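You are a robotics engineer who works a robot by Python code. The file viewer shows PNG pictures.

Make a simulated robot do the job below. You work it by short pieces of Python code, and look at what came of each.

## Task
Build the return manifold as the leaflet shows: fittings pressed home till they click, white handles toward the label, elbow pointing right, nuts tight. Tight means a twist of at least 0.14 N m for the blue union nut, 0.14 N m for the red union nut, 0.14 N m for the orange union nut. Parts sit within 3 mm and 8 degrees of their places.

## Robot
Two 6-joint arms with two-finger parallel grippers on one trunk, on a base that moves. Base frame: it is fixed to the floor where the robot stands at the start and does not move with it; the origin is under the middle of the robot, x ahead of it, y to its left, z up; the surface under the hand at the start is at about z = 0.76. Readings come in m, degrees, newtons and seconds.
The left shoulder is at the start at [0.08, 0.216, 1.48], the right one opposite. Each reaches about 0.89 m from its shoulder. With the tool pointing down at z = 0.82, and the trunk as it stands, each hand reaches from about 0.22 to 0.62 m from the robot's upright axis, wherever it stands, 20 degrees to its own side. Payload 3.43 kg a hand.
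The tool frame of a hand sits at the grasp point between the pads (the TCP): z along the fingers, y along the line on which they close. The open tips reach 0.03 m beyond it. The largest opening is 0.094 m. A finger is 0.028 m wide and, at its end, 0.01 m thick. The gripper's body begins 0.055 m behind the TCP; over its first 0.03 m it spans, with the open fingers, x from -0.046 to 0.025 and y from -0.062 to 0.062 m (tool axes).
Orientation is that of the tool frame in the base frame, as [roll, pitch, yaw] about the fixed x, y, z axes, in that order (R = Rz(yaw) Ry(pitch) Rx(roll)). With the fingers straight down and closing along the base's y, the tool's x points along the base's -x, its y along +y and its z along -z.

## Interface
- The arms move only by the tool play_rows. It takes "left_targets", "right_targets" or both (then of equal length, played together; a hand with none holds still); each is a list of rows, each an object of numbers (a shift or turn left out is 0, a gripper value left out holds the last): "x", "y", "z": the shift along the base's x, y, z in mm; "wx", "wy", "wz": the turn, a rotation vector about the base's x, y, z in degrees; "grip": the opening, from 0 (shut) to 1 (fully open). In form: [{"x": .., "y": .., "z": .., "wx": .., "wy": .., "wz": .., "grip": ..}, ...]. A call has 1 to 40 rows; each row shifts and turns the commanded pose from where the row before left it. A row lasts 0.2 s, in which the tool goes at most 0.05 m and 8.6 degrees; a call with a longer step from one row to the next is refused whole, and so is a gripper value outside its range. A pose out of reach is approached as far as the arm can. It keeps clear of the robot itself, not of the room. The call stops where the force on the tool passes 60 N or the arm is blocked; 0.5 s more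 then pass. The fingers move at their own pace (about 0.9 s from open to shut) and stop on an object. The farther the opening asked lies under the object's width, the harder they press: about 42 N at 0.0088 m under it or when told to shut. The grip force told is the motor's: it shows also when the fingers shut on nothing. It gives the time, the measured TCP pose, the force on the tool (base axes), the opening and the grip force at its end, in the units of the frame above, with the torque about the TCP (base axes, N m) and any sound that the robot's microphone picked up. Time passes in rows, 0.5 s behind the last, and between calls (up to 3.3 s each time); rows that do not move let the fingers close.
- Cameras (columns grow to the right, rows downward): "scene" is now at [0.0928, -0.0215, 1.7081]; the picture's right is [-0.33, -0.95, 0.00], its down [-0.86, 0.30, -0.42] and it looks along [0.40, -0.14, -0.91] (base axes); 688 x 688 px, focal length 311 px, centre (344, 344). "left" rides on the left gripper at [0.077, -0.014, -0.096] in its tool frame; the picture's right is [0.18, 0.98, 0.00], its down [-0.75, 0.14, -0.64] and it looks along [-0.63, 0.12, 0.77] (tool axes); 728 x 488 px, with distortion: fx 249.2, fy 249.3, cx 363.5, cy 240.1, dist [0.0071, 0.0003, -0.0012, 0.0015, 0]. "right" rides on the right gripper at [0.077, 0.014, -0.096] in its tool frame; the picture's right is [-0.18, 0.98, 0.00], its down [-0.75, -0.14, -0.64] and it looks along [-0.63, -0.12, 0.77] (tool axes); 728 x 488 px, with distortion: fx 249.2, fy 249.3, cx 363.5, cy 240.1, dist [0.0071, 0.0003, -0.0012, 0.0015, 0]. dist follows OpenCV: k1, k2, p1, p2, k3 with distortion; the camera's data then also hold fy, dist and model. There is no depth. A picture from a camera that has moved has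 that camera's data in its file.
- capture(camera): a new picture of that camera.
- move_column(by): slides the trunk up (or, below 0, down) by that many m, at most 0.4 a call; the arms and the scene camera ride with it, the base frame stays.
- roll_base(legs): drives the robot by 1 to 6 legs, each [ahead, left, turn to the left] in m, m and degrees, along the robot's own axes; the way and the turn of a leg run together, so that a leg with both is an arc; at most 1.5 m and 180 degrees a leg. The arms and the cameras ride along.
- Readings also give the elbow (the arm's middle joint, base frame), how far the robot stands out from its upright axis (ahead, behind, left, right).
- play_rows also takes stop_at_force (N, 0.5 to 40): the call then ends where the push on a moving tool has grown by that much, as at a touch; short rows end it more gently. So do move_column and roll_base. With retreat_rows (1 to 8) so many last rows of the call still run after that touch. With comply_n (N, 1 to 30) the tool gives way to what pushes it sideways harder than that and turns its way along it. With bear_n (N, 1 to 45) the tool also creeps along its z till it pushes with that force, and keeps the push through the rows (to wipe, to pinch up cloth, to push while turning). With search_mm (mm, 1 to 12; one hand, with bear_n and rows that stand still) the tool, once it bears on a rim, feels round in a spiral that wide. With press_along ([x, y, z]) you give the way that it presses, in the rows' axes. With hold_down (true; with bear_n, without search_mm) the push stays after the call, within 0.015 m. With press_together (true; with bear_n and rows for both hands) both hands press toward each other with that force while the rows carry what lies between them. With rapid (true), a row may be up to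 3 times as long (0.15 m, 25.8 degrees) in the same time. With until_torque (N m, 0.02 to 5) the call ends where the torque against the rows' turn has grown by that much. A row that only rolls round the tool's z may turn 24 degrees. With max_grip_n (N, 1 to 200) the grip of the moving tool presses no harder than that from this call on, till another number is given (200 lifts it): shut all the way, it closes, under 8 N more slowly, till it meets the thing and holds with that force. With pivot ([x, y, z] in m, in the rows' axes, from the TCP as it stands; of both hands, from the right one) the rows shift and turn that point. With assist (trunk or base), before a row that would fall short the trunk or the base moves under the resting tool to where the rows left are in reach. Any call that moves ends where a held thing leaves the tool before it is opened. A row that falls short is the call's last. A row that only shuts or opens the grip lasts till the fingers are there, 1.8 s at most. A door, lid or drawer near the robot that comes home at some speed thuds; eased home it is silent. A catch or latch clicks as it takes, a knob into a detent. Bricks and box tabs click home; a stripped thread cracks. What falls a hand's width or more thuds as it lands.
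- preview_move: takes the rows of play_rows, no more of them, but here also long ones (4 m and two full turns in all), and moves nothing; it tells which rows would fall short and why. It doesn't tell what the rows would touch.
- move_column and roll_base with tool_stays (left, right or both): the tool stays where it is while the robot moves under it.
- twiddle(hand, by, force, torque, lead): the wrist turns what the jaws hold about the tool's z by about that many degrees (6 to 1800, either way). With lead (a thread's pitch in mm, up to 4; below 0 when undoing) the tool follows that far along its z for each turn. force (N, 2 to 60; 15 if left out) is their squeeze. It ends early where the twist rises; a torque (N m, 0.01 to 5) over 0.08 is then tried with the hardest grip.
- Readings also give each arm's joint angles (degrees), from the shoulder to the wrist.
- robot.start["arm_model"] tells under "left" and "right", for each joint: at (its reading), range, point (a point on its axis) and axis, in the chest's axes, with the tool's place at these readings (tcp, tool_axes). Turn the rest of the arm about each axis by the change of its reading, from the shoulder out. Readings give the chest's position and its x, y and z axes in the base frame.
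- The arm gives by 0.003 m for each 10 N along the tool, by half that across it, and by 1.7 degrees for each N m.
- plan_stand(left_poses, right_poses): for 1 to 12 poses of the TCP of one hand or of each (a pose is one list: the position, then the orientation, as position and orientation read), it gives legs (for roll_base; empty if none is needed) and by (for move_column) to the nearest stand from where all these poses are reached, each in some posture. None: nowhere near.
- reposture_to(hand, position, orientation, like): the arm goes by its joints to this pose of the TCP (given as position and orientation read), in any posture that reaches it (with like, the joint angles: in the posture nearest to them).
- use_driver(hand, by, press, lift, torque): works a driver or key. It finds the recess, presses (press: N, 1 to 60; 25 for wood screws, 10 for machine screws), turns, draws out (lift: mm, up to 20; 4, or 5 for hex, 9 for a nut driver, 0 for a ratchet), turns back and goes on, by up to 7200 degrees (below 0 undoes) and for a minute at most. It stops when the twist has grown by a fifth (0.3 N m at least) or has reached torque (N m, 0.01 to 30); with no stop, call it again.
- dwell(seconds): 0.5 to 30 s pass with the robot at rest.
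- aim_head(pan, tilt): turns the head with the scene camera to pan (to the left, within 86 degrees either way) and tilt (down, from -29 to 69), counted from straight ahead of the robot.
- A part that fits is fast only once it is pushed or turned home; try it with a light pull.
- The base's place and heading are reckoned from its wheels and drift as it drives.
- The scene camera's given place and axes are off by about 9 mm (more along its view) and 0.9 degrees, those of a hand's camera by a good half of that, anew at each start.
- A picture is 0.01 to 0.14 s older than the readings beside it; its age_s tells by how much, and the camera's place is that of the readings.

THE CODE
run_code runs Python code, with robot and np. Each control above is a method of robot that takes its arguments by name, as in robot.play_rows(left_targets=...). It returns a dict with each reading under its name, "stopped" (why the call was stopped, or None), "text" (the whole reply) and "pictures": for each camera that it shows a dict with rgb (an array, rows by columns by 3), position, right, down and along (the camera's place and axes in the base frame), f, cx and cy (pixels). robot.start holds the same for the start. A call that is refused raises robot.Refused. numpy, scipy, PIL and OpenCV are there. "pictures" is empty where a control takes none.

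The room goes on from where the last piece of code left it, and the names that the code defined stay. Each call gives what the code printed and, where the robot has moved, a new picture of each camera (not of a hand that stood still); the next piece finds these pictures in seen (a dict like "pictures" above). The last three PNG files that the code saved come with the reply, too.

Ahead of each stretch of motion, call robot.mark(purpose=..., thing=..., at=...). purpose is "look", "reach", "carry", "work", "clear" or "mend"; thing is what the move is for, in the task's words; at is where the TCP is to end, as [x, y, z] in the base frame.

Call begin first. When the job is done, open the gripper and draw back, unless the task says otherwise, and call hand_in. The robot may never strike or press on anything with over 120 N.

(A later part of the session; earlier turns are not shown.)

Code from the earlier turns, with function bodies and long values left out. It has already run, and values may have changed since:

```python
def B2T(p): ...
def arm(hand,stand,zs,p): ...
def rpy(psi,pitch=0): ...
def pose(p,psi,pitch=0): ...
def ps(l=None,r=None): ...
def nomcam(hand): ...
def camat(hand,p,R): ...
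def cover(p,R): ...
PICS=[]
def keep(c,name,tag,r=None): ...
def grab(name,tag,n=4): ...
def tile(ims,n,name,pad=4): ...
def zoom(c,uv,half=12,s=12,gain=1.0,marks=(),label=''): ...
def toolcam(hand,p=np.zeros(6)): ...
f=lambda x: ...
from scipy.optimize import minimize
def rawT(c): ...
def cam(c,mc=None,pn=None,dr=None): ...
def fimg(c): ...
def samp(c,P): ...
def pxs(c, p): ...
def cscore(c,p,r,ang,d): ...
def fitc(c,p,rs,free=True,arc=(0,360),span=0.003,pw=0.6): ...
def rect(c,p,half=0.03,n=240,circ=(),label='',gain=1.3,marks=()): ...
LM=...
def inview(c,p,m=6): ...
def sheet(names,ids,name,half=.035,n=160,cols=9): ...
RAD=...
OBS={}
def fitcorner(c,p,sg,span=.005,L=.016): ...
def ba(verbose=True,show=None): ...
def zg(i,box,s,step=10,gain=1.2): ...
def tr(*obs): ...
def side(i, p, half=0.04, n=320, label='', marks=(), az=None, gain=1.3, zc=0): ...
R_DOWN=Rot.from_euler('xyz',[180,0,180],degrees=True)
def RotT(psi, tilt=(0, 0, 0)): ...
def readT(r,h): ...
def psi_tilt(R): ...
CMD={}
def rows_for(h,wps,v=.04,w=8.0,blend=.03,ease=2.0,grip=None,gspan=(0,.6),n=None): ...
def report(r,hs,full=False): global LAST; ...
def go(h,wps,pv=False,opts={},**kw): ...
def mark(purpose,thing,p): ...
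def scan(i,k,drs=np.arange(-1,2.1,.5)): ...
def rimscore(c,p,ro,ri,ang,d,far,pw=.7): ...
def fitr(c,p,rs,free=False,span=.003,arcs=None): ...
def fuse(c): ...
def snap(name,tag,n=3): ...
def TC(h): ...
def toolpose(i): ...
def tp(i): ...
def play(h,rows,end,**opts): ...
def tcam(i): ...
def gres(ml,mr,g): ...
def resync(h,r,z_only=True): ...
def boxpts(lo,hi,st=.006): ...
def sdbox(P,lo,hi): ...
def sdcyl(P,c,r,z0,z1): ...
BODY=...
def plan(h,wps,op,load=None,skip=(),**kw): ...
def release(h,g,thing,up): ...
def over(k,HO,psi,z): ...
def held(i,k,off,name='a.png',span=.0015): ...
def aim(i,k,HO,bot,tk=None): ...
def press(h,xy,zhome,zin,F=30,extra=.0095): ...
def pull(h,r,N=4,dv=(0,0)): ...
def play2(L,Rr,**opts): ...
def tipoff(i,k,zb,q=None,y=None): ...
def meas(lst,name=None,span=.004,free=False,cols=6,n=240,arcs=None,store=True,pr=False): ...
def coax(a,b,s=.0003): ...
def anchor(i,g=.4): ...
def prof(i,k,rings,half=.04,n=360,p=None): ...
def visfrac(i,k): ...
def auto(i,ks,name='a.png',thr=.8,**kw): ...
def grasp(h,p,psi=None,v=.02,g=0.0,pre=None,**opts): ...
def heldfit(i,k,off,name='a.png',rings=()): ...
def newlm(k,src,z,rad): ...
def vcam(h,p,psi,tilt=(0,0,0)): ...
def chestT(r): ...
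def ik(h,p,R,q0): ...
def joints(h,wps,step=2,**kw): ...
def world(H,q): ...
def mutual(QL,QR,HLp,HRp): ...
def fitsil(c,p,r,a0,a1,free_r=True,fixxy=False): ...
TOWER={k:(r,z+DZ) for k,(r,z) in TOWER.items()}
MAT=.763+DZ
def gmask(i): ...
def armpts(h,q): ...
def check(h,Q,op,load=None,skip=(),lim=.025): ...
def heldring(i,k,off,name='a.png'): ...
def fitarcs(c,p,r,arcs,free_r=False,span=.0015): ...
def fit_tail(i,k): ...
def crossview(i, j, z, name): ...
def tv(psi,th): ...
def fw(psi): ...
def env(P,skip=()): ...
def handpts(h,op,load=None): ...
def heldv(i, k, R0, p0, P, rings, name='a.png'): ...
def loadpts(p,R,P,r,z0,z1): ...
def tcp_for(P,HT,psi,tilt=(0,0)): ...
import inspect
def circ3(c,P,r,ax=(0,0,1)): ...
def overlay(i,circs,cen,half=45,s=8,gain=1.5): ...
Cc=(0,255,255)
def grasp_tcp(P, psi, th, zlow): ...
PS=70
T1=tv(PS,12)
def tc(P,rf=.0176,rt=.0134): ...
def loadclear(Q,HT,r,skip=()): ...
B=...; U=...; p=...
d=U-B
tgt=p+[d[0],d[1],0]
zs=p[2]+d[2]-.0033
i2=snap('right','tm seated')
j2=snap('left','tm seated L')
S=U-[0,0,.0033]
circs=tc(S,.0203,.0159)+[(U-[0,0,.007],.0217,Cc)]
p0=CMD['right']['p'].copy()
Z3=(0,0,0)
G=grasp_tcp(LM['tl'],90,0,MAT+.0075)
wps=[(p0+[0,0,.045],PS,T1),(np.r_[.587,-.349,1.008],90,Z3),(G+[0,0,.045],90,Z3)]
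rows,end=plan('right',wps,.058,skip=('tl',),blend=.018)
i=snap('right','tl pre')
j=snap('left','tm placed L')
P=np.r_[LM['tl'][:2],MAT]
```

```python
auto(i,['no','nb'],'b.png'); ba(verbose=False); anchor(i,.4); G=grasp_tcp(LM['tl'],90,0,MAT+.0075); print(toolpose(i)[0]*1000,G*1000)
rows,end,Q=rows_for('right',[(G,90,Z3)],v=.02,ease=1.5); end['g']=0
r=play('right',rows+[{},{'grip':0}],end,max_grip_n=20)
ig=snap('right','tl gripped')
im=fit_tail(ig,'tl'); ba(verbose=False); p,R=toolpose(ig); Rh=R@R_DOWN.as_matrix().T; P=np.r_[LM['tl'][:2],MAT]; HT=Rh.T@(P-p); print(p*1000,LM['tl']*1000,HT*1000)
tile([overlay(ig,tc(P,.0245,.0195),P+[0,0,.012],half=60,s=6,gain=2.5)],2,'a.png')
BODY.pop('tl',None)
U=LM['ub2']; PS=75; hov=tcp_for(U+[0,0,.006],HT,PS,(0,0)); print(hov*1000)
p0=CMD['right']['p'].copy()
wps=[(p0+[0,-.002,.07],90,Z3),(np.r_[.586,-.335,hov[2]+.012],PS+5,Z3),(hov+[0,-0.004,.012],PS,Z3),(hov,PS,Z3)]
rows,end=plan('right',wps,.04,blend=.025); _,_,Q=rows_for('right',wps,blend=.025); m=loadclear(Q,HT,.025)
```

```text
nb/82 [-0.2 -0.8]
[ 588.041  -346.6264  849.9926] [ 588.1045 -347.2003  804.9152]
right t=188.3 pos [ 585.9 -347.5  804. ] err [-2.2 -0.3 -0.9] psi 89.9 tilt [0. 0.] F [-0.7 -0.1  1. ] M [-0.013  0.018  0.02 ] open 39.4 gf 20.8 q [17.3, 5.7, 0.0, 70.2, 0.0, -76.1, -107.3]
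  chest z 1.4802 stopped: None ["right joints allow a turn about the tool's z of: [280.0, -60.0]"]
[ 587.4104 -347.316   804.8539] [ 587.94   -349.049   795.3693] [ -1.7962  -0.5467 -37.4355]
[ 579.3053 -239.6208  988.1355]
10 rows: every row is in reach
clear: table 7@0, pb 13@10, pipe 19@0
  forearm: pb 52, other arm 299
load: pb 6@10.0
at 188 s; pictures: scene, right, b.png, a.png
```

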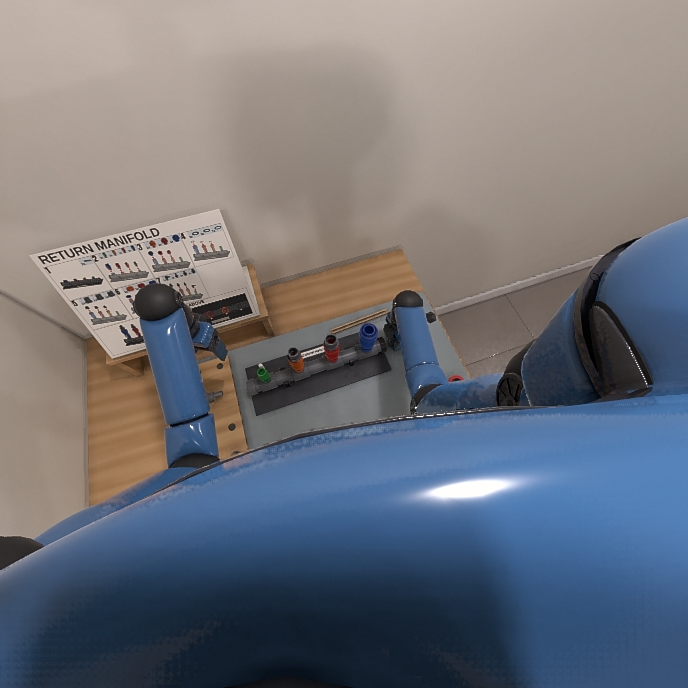

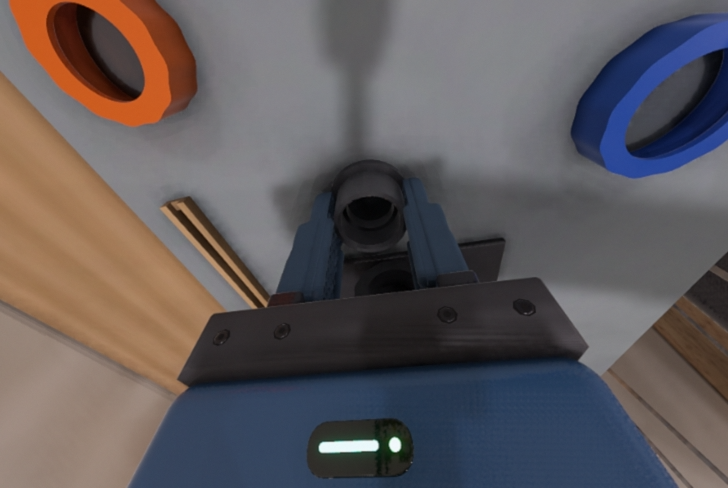

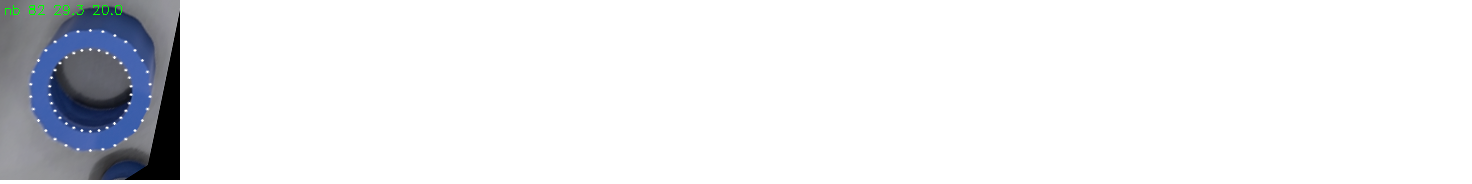

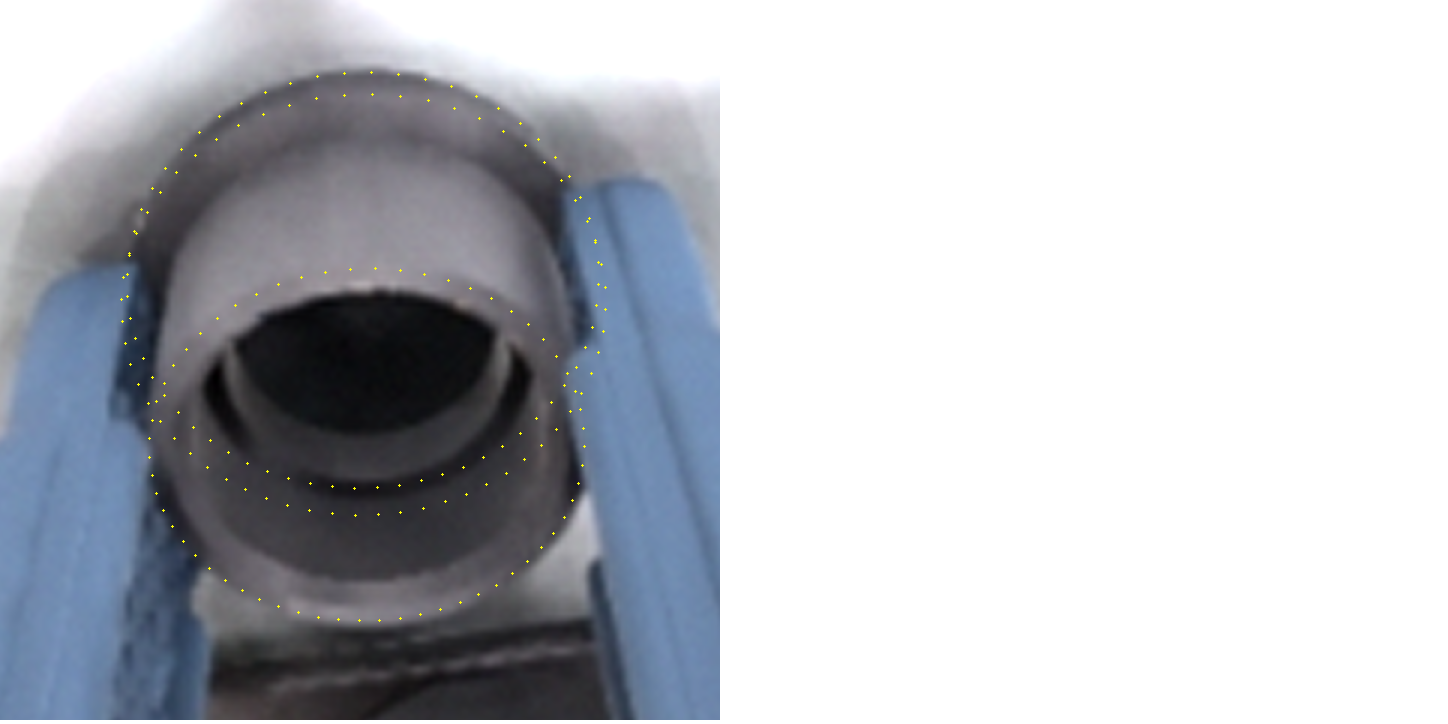

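```python
HT[1]=-.0003; PS=90; hov=tcp_for(U+[0,0,.006],HT,PS,(0,0))
wps=[(p0+[0,-.002,.07],90,Z3),(np.r_[.586,-.335,hov[2]+.012],PS,Z3),(hov+[0,-0.004,.012],PS,Z3),(hov,PS,Z3)]
rows,end=plan('right',wps,.04,blend=.025); _,_,Q=rows_for('right',wps,blend=.025); m=loadclear(Q,HT,.025)
if m>.004:
    mark('carry','large union tail',hov-[0,0,.01]); r=play('right',rows,end)
    i=snap('right','tl hover')
    p,R=toolpose(i); Rh=R@R_DOWN.as_matrix().T; B=p+Rh@HT; U=LM['ub2']; print('bottom',B*1000,'target',U*1000,(U-B)*1000)
    circs=tc(B,.0245,.0195)+[(U-[0,0,.007],.0253,Cc),(U-[0,0,.0052],.0211,Cc)]
    tile([overlay(i,circs,B+[0,0,.005],half=60,s=8,gain=2)],1,'a.png')
```

```text
10 rows: every row is in reach
clear: table 7@0, pb 13@10, pipe 19@0
  forearm: pb 52, other arm 299
load: pb 6@10.0
right t=190.7 pos [ 579.3 -239.1  987.3] err [ 0.3  0.6 -0.8] psi 89.9 tilt [0.1 0.2] F [-0.1 -0.  -0.2] M [ 0.021 -0.007  0.01 ] open 39.3 gf 19.7 q [0.4, -0.2, 0.0, 110.3, 0.1, -110.3, -90.4]
  chest z 1.4802 stopped: None ["right joints allow a turn about the tool's z of: [260.0, -80.0]"]
bottom [ 579.3151 -240.7732  949.4259] target [ 579.3685 -241.4973  944.7   ] [ 0.0533 -0.7241 -4.7259]
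at 191 s; pictures: scene, right, a.png
```

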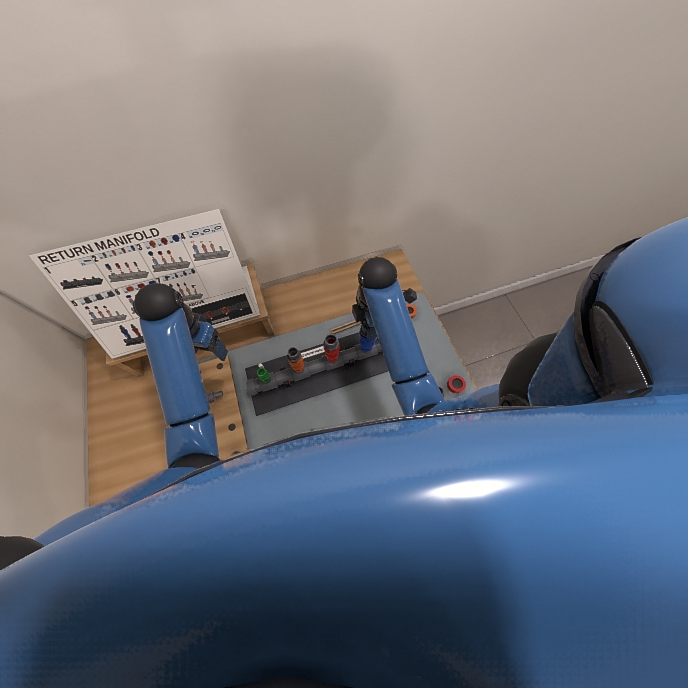

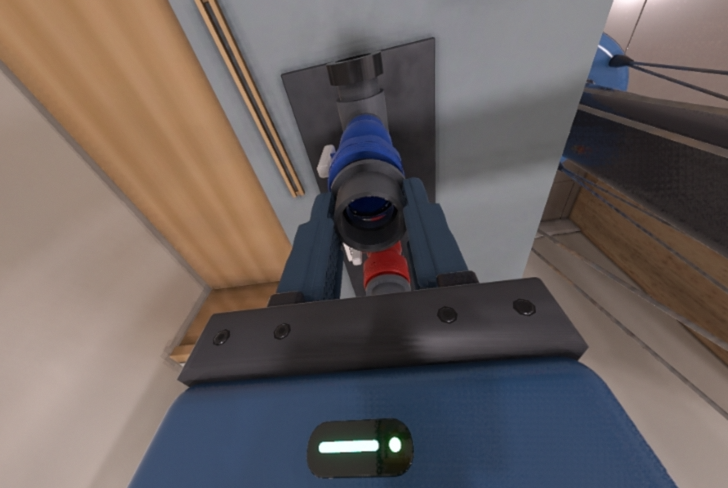

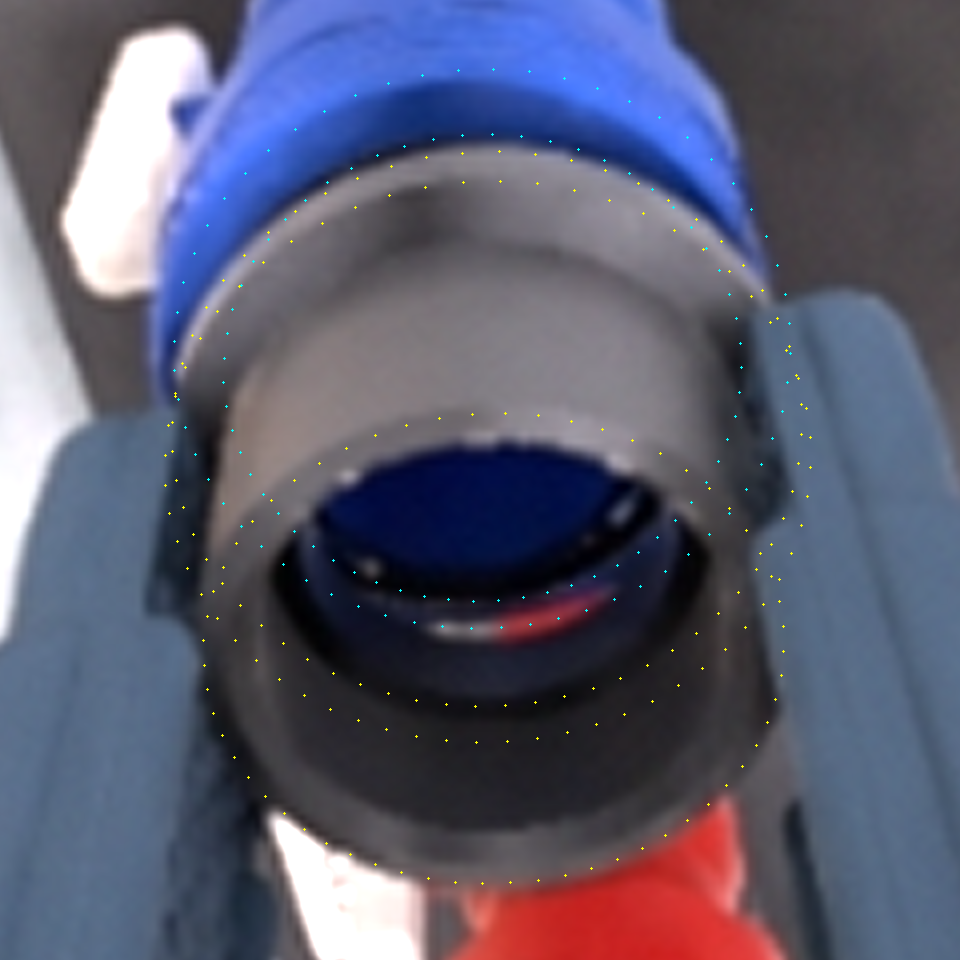

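```python
c=cam(i); F=U-[0,0,.007]
print({k:(LM[k]*1000).round(1) for k in ['cFL','cFR','cNR','cNL','lFL','lFR','lNR','lNL','yFR','yFL','pb','wb','ub2']})
tile([rect(c,F,.04,700,[(F,.0253)],'face',gain=2),rect(cam(i2),F,.04,700,[(F,.0253),],'prev',gain=2)],2,'a.png')
tile([zg(i,(310,90,420,210),8,gain=1.6)],1,'b.png')
```

```text
{'cFL': array([658.9, 138.7, 773.8]), 'cFR': array([ 659.5, -301.3,  773.6]), 'cNR': array([ 499.7, -301.7,  773.2]), 'cNL': array([498.5, 138.1, 773.6]), 'lFL': array([649.6, -21. , 774.4]), 'lFR': array([ 649.7, -141.6,  774.3]), 'lNR': array([ 629.3, -141.6,  774.3]), 'lNL': array([629.1, -21.1, 774.1]), 'yFR': array([718.7, 180.3, 781.2]), 'yFL': array([713. , 381. , 780.4]), 'pb': array([ 579.6, -241.5,  849.6]), 'wb': array([ 579.6, -241.5,  910.6]), 'ub2': array([ 579.4, -241.5,  944.7])}
at 191 s; pictures: a.png, b.png
```

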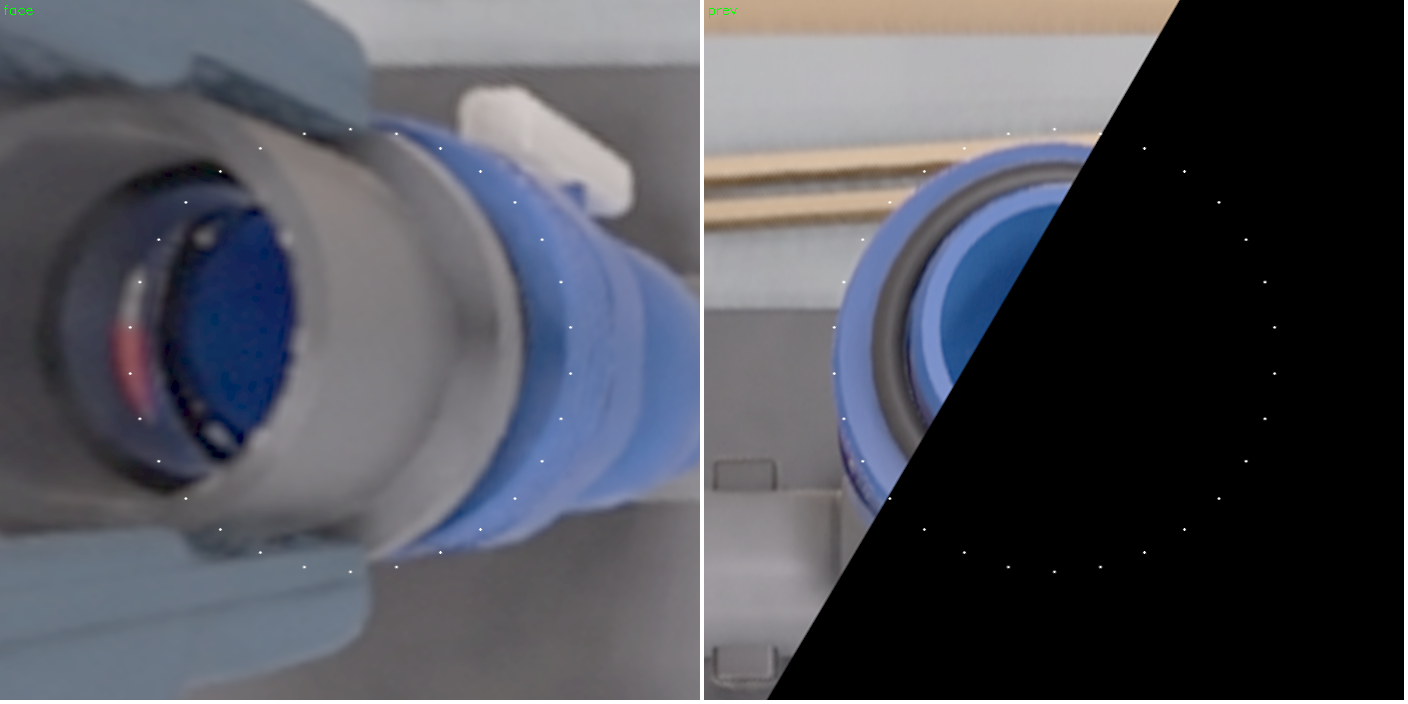

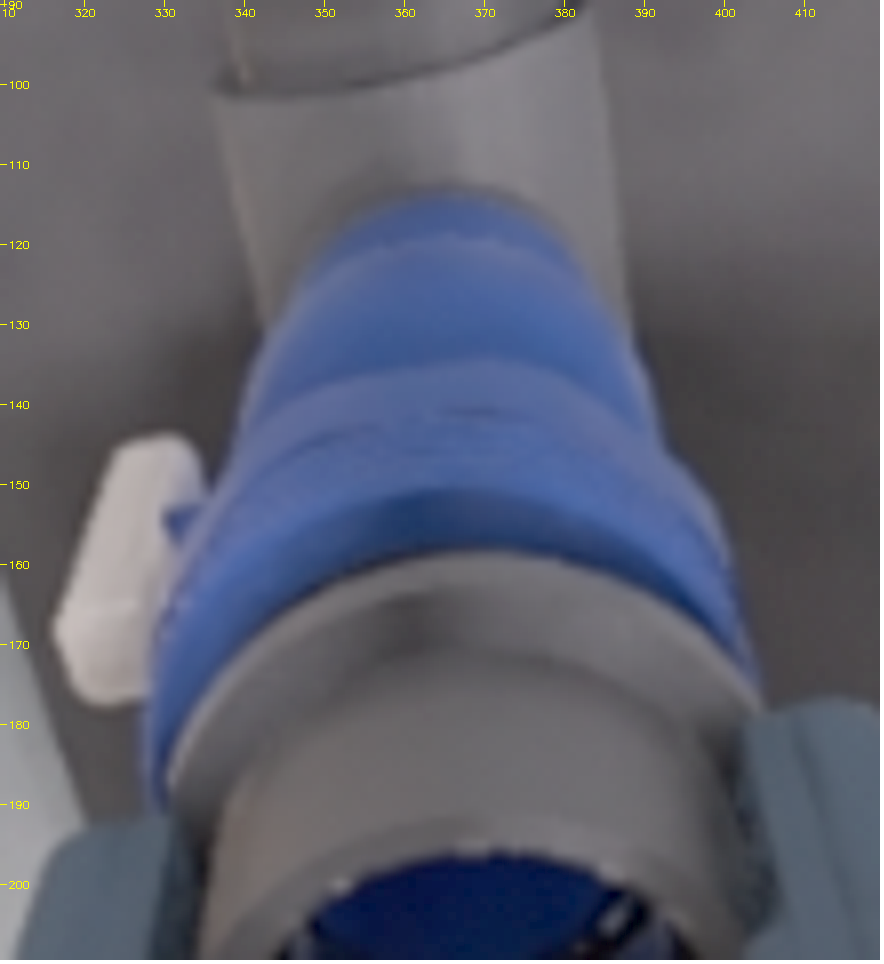

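```python
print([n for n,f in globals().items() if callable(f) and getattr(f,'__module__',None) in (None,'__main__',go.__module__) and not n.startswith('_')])
ims=[rect(c,LM[k],.012,360,[(LM[k],.001)],k,gain=2) for k in ['cFR','cNR']]
R2_=LM['ur2']
ims+=[rect(c,R2_-[0,0,.007],.04,360,[(R2_-[0,0,.007],.0217)],'red',gain=1.5), rect(c,LM['pb'],.04,360,[(LM['pb'],.0204)],'pb',gain=2)]
tile(ims,4,'a.png')
print(cam(i2)['position'],PICS[i2].get('pn'))
```

```text
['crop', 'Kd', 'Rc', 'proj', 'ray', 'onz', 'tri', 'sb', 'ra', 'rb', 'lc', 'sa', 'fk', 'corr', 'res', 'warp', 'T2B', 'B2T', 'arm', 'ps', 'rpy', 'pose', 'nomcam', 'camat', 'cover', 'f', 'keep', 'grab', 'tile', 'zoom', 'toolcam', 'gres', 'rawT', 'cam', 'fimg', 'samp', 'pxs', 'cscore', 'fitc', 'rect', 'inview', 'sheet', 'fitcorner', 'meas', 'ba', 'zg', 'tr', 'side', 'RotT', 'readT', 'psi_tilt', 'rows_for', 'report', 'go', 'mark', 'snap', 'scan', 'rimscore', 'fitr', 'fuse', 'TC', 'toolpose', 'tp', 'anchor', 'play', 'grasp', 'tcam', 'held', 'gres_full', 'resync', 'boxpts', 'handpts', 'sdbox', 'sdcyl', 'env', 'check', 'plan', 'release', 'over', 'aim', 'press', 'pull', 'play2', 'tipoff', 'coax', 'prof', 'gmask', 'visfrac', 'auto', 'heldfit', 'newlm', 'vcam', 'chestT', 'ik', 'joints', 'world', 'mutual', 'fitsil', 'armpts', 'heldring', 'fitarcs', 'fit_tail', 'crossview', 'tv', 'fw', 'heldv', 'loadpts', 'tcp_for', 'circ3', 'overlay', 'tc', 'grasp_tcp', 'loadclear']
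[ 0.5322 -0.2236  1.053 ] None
at 191 s; pictures: a.png
```

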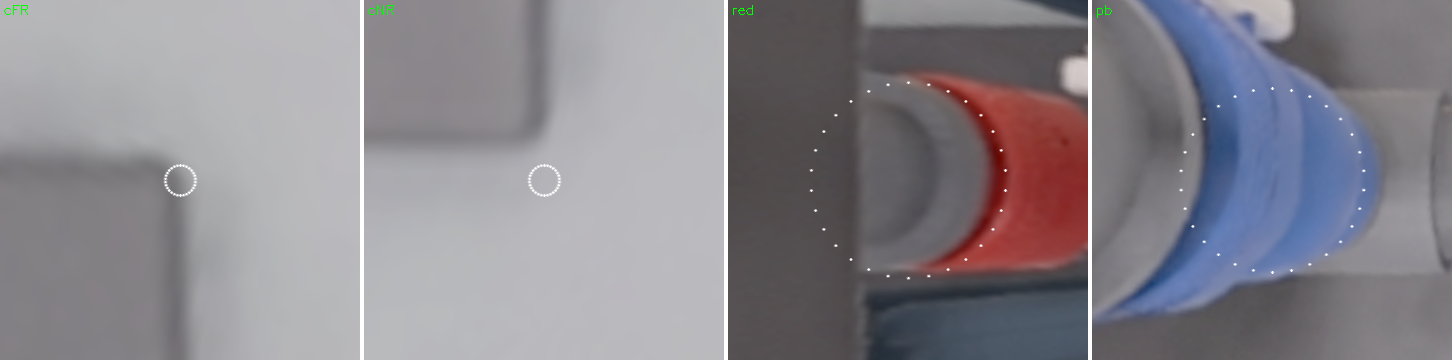

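```python
try:
    meas([(i,'cFR'),(i,'cNR')],'b.png',n=180,pr=True,span=.004); ba(verbose=False)
except Exception as e: print('err',e)
p,R=toolpose(i); Rh=R@R_DOWN.as_matrix().T; B=p+Rh@HT; U=LM['ub2']; print(p*1000,'bottom',B*1000,'target',U*1000,(U-B)*1000)
c=cam(i); tile([rect(c,F,.04,700,[(F,.0250)],'face',gain=2)],1,'a.png')
```

```text
cFR/85 [ 1.9 -0.6]; cNR/85 [ 2.1 -0.4]
[ 577.7133 -238.7789  987.0032] bottom [ 577.8779 -240.4734  949.5621] target [ 579.3685 -241.4973  944.7   ] [ 1.4906 -1.0239 -4.8621]
at 191 s; pictures: b.png, a.png
```

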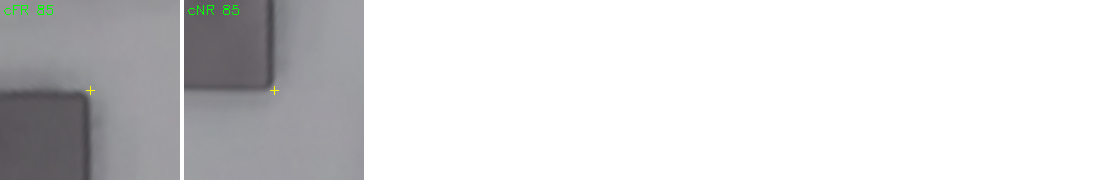

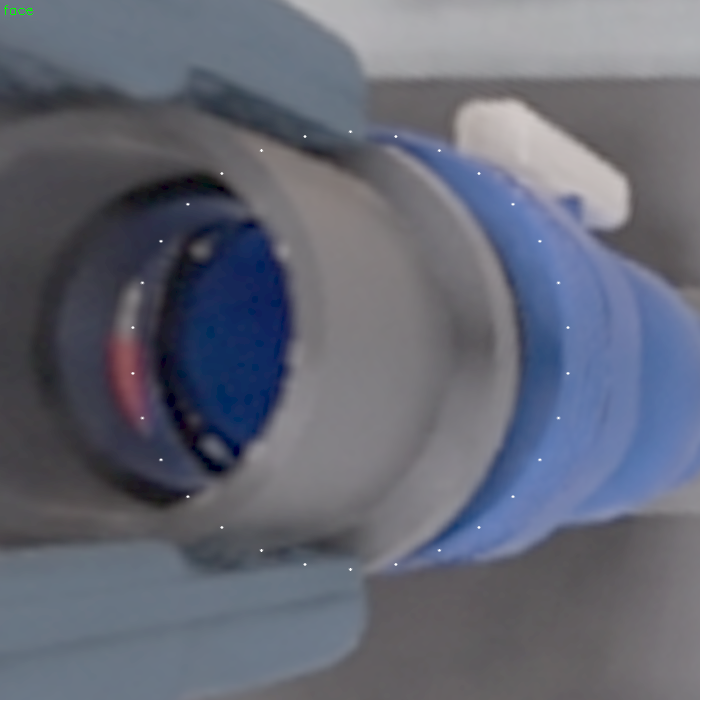

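```python
anchor(i,.3); d=U-B; d[1]+=.0003; tgt=p+[d[0],d[1],0]
print(tgt*1000, CMD['right']['p']*1000)
zs=p[2]+d[2]-.0045
mark('carry','large union tail',np.r_[tgt[:2],zs])
r=go('right',[(np.r_[tgt[:2],p[2]-.002],PS,Z3),(np.r_[tgt[:2],zs-.002],PS,Z3)],v=.004,blend=.002,ease=1,opts=dict(stop_at_force=3))
print('zs',zs)
i2=snap('right','tl seated'); meas([(i2,'cFR'),(i2,'cNR')],None,n=180,pr=True,span=.004); ba(verbose=False)
p,R=toolpose(i2); Rh=R@R_DOWN.as_matrix().T; B=p+Rh@HT; print(p*1000,(B-U)*1000)
S=U-[0,0,.0045]
circs=tc(S,.0245,.0195)+[(U-[0,0,.007],.025,Cc)]
tile([overlay(i2,circs,S+[0,0,.005],half=60,s=7,gain=2)],1,'a.png')
```

```text
[ 579.2039 -239.5027  987.0032] [ 578.6619 -239.4244  987.7958]
right t=192.3 pos [ 578.4 -239.   978.4] err [-0.8  0.5  2.8] psi 89.9 tilt [0.1 0.1] F [0.7 0.8 0.6] M [-0.022 -0.054  0.02 ] open 39.3 gf 20.2 q [0.5, -0.4, 0.0, 109.1, 0.1, -108.7, -90.5]
  chest z 1.4801 stopped: stopped in row 5 (right hand): the force on the tool changed by as much as was asked; the commanded pose now lies on the row's line, as far along as the tool got ["right joints allow a turn about the tool's z of: [260.0, -80.0]", "stopped in row 5 (right hand): the force on the tool changed by as much as was asked; the commanded pose now lies on the row's line, as far along as the tool got"]
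zs 0.9776411017462417
cFR/86 [-0.5  0.1]; cNR/86 [-0.5  0.3]
[ 578.5245 -238.9492  978.7579] [-0.5842  0.8544 -3.3827]
at 192 s; pictures: scene, right, a.png
```

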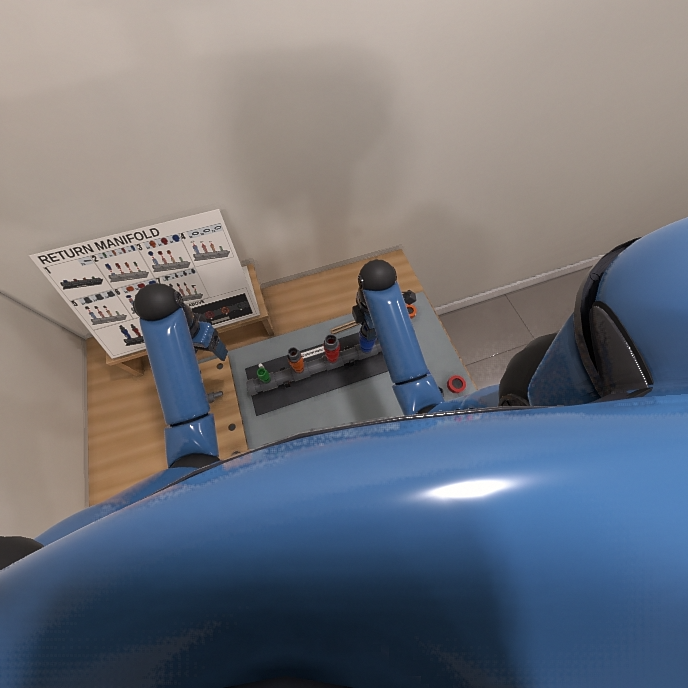

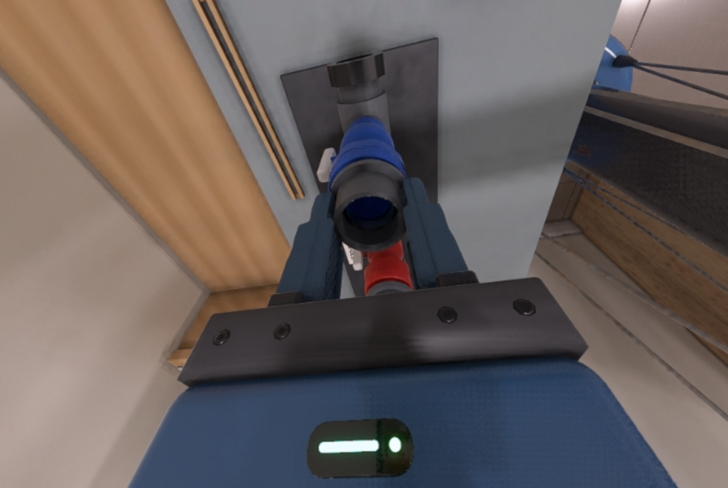

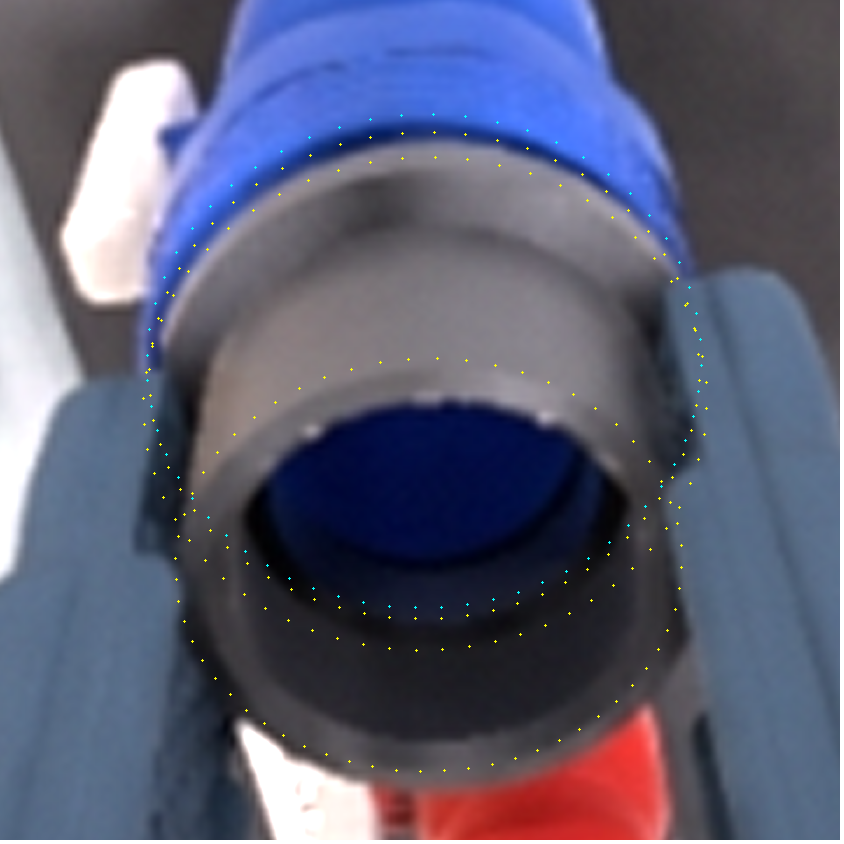

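```python
print({k:[i_ for (i_,k_) in OBS if k_==k] for k in ['no','nr','nb','bb']})
print({k:(LM[k]*1000).round(1) for k in ['no','nr','nb','bb']})
def nutfit(i,k,p=None,c=None,r0=None):
    c=cam(i) if c is None else c; p=LM[k] if p is None else p; r0=RAD[k][0] if r0 is None else r0; kk=pxs(c,p); d=.7/kk
    def pts(x):
        a=np.radians(x[2]+30*np.arange(12)); n=np.c_[np.cos(a),np.sin(a),0*a]; t=np.c_[-np.sin(a),np.cos(a),0*a]; ap=x[3]/1000
        s=np.linspace(-.85,.85,7)*ap*np.tan(np.radians(15))
        P=(p+[x[0]/1000,x[1]/1000,0])+n[:,None]*ap+t[:,None]*s[None,:,None]; N=np.repeat(n[:,None],7,1)
        return P.reshape(-1,3),N.reshape(-1,3)
    def sc(x):
        P,N=pts(x); v,ok=samp(c,np.array([P+N*d,P-N*d])); e=np.linalg.norm(v[0]-v[1],axis=1)
        return -np.mean(e**.7)
    best=None
    for a in range(0,30,5):
        x0=np.array([0,0,a,r0*1000*.985]); o=minimize(sc,x0,method='Nelder-Mead',options=dict(initial_simplex=np.vstack([x0,x0+np.diag([.5,.5,3,.4])]),xatol=.02,fatol=1e-6))
        if best is None or o.fun<best.fun: best=o
    x=best.x; P,N=pts(x); print(k,i,x.round(2))
    return x,rect(c,p,r0*1.4,340,[],f'{k} {i}',marks=list(P[::2]))
ims=[]
for k in ['no','nr','nb']:
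    l=sorted([i_ for (i_,k_) in OBS if k_==k],key=lambda i_:-pxs(cam(i_),LM[k]))[:3]
    if k=='no': l=[82]+l[:2]
    for i_ in l:
        try: ims.append(nutfit(i_,k)[1])
        except Exception as e: print(k,i_,e)
tile(ims,3,'a.png')
```

```text
{'no': [0, 1, 4, 10, 21, 26, 32, 36, 44, 45], 'nr': [0, 1, 13, 19, 21, 23, 45], 'nb': [0, 1, 13, 19, 21, 23, 33, 38, 45, 82], 'bb': [0, 1, 13, 38, 45]}
{'no': array([ 673.2, -438.2,  789.1]), 'nr': array([ 388. , -470. ,  789.5]), 'nb': array([ 449.4, -376.9,  789.2]), 'bb': array([ 379.5, -391.7,  824.5])}
no 82 [-0.12 -0.04 28.39 23.32]
no 26 [ 0.13 -0.12 -1.36 23.35]
no 36 [-0.22  0.06 -0.7  23.07]
nr 21 [-0.37  0.17 34.85 26.04]
nr 45 [ 0.01 -0.05  6.11 25.66]
nr 1 [-0.08  0.3  36.88 25.78]
nb 82 [ 0.18  0.05  2.53 29.13]
nb 33 [ 0.24  0.32  3.77 29.28]
nb 21 [-0.06  0.07 33.58 29.27]
at 192 s; pictures: a.png
```

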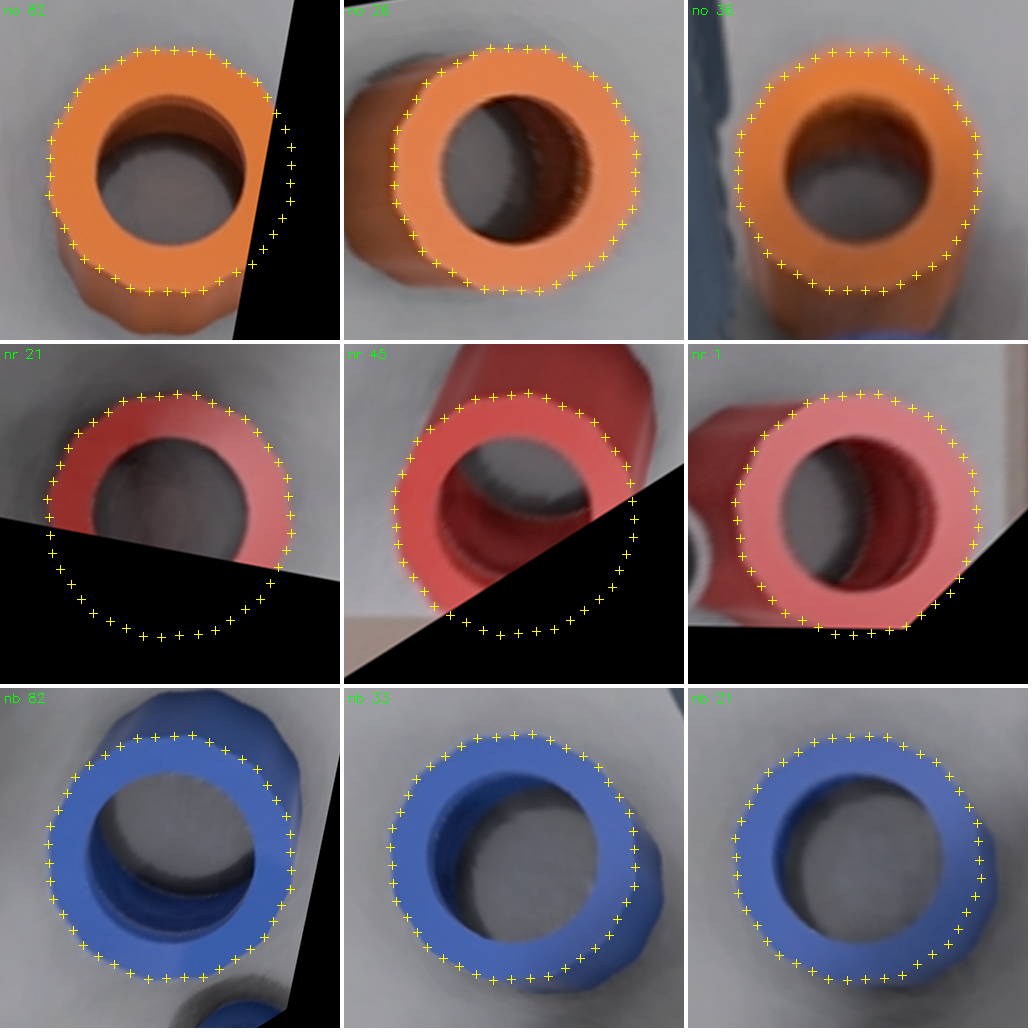

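```python
CMD['right']['p'][2]=.9785
TOWER['pb']=(.028,.970); p0=CMD['right']['p'].copy()
PS=88.7; G=np.r_[LM['no'][:2],MAT+.0335]
wps=[(p0+[0,0,.042],90,Z3),(np.r_[.615,-.325,1.005],PS,Z3),(np.r_[G[:2],.90],PS,Z3),(G+[0,0,.04],PS,Z3)]
rows,end=plan('right',wps+[(G,PS,Z3)],.063,skip=('no',),blend=.03)
```

```text
12 rows: every row is in reach
clear: pb 2@1.5, table 3@12
  forearm: pb 116, other arm 298
at 192 s; pictures: scene
```

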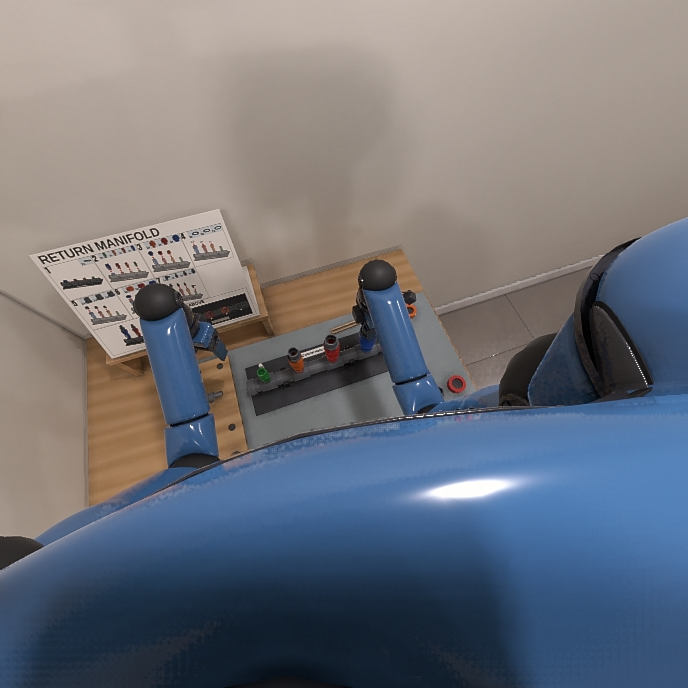

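```python
release('right',.68,'large union tail',p0+[0,0,.04])
wps=[(p0+[0,-.003,.036],90,Z3),(np.r_[.600,-.325,1.008],PS,Z3),(np.r_[G[:2],.90],PS,Z3),(G+[0,0,.04],PS,Z3)]
rows,end=plan('right',wps,.063,skip=('no',),blend=.02)
mark('reach','orange union nut',G); r=play('right',rows,end)
i=snap('right','no pre'); x,im=nutfit(i,'no'); auto(i,['no'],None); ba(verbose=False); print(LM['no']*1000,toolpose(i)[0]*1000)
tile([im],1,'a.png')
```

```text
right t=193.1 pos [ 578.6 -238.9  977.9] err [-0.6  0.6 -0.6] psi 89.9 tilt [0.1 0.1] F [-1.1 -0.5 -0.6] M [ 0.02   0.003 -0.01 ] open 64.4 gf 0.1 q [0.5, -0.4, 0.0, 108.9, 0.1, -108.7, -90.5]
  chest z 1.4802 stopped: None ["right joints allow a turn about the tool's z of: [260.0, -80.0]"]
11 rows: every row is in reach
clear: pb 3@1.5
  forearm: pb 123, other arm 298
right t=195.8 pos [ 671.8 -438.7  841.9] err [-1.4 -0.5  1. ] psi 88.6 tilt [0.21 0.3 ] F [-0.1 -0.   0.4] M [ 0.02   0.003 -0.01 ] open 64.4 gf 0.0 q [24.6, 25.7, 0.0, 48.4, 0.0, -74.3, -113.3]
  chest z 1.4802 stopped: None ["right joints allow a turn about the tool's z of: [280.0, -50.0]"]
no 87 [-0.4  -0.16 29.53 23.36]
no/87 [-0.6 -0.6]
[ 673.1977 -438.2934  789.0446] [ 672.3255 -438.8098  841.8801]
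at 196 s; pictures: scene, right, a.png
```

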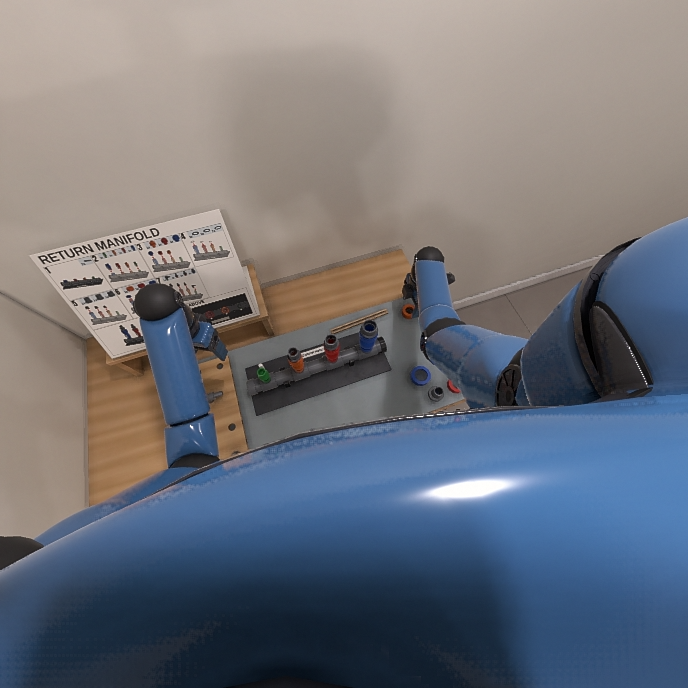

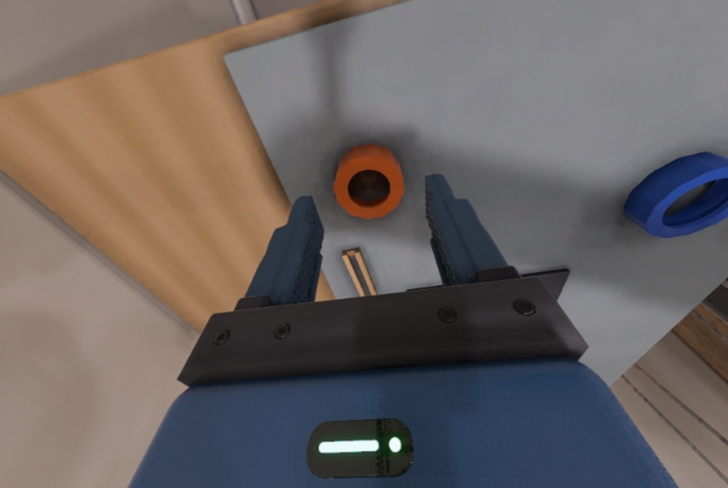

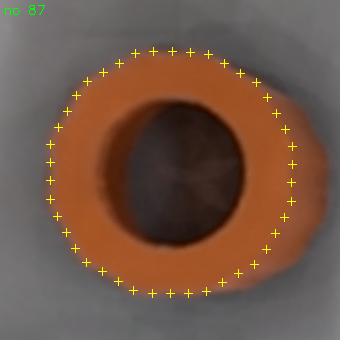

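```python
anchor(i,.4); G=np.r_[LM['no'][:2],MAT+.0335]; PS=89
rows,end,Q=rows_for('right',[(G,PS,Z3)],v=.02,ease=1.5); end['g']=0
r=play('right',rows+[{},{'grip':0}],end,max_grip_n=200)
ig=snap('right','no gripped')
p,R=toolpose(ig); Rh=R@R_DOWN.as_matrix().T; off=Rh.T@(LM['no']-p); print(p*1000,off*1000)
q=heldring(ig,'no',off,'a.png')
```

```text
right t=198.1 pos [ 672.3 -437.   800.5] err [-0.9  1.3 -0.4] psi 88.9 tilt [-0.01 -0.3 ] F [ 0.4 -0.4 -0.7] M [ 0.013 -0.018 -0.01 ] open 46.8 gf 41.7 q [24.5, 32.4, 0.0, 28.4, 0.0, -60.7, -113.5]
  chest z 1.4802 stopped: None ["right joints allow a turn about the tool's z of: [280.0, -50.0]"]
[ 671.8998 -437.2961  801.234 ] [ -0.9605  -1.2756 -12.1947]
held no map [ -0.96  -1.28 -12.19] fit [ -0.54  -0.18 -12.19]
at 198 s; pictures: scene, right, a.png
```

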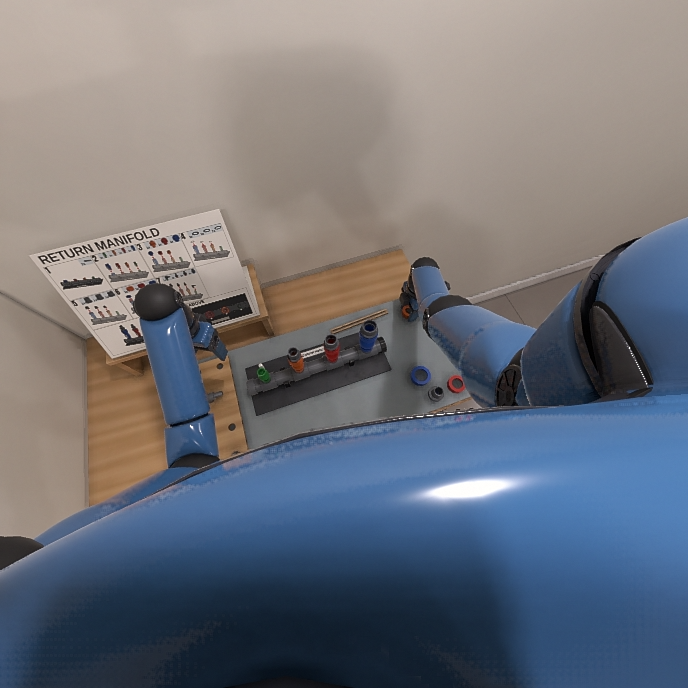

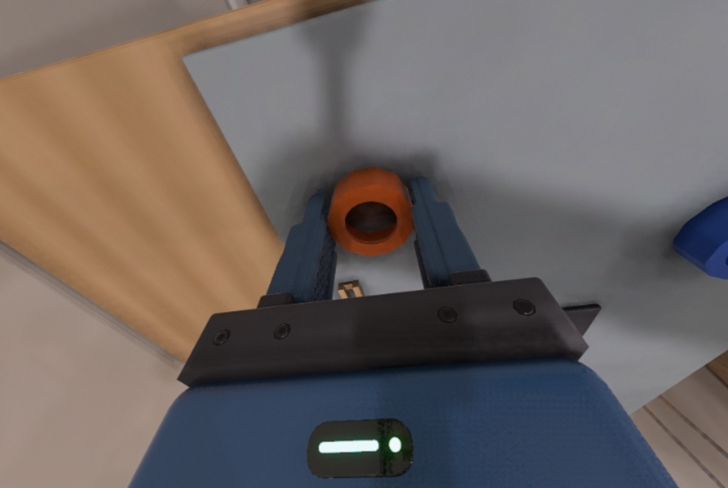

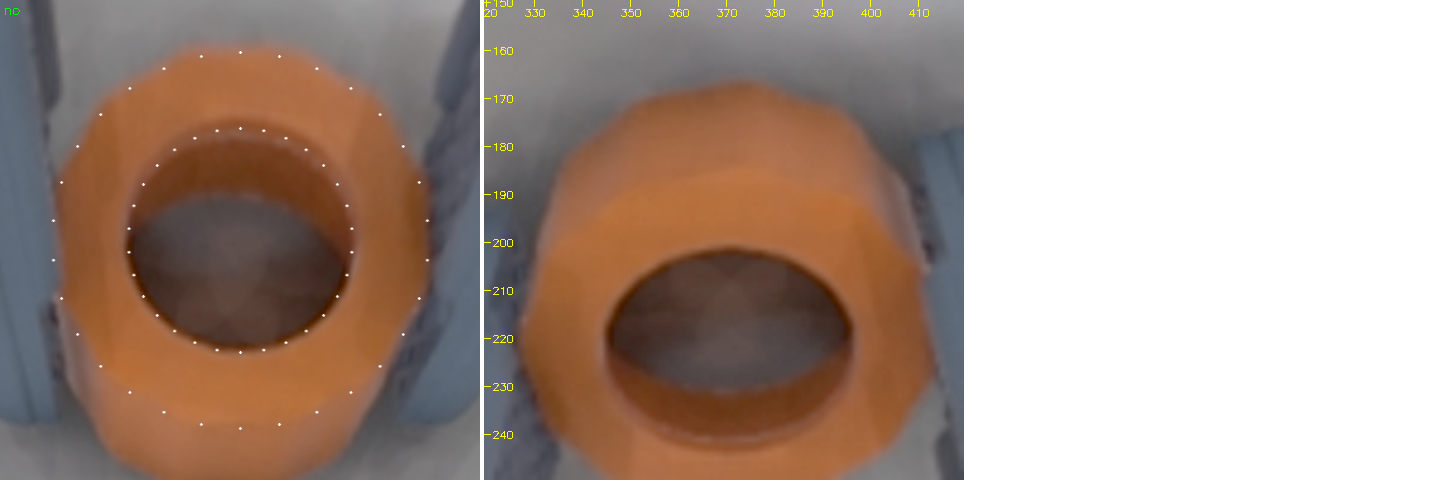

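```python
def heldnut(i,k,z,name='a.png'):
    c=tcam(i); off=np.array([0,-.0002,z]); x,im=nutfit(i,k,p=off,c=c)
    q,rs,s_=fitc(c,off,[RAD[k][1]+.0003],True,span=.002); print('outer',x.round(2),'inner',(q*1000).round(2),np.array(rs)*1000)
    tile([im,rect(c,q,RAD[k][0]*1.4,340,[(q,rs[0])],k,gain=1.6)],2,name); return np.r_[(x[0]/1000+q[0])/2,(x[1]/1000-.0002+q[1])/2,z]
HN=heldnut(ig,'no',-.0118); print(HN*1000)
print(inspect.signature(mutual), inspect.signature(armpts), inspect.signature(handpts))
BODY.pop('no',None)
TO=LM['to2']; print(TO*1000)
Qs=np.array([[*LM['uo2'][:2],.955,ps_,0,0] for ps_ in range(160,-150,-20)],float)
check('right',Qs,.055,None,('po',))
for q_ in Qs[::2]: print(q_[3],end=' '); check('right',np.array([q_,q_]),.055,None,('po',))
```

```text
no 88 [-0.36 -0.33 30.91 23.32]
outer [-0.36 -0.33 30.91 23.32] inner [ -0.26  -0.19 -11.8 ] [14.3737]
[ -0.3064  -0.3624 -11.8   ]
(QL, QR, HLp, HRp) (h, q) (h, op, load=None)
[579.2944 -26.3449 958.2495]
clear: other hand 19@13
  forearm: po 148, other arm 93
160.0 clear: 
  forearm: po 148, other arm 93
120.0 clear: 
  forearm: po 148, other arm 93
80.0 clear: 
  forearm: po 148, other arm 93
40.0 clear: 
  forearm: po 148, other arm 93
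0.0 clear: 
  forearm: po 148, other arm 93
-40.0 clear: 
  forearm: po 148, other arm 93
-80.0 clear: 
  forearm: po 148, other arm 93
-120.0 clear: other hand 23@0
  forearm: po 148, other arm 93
at 198 s; pictures: a.png
```

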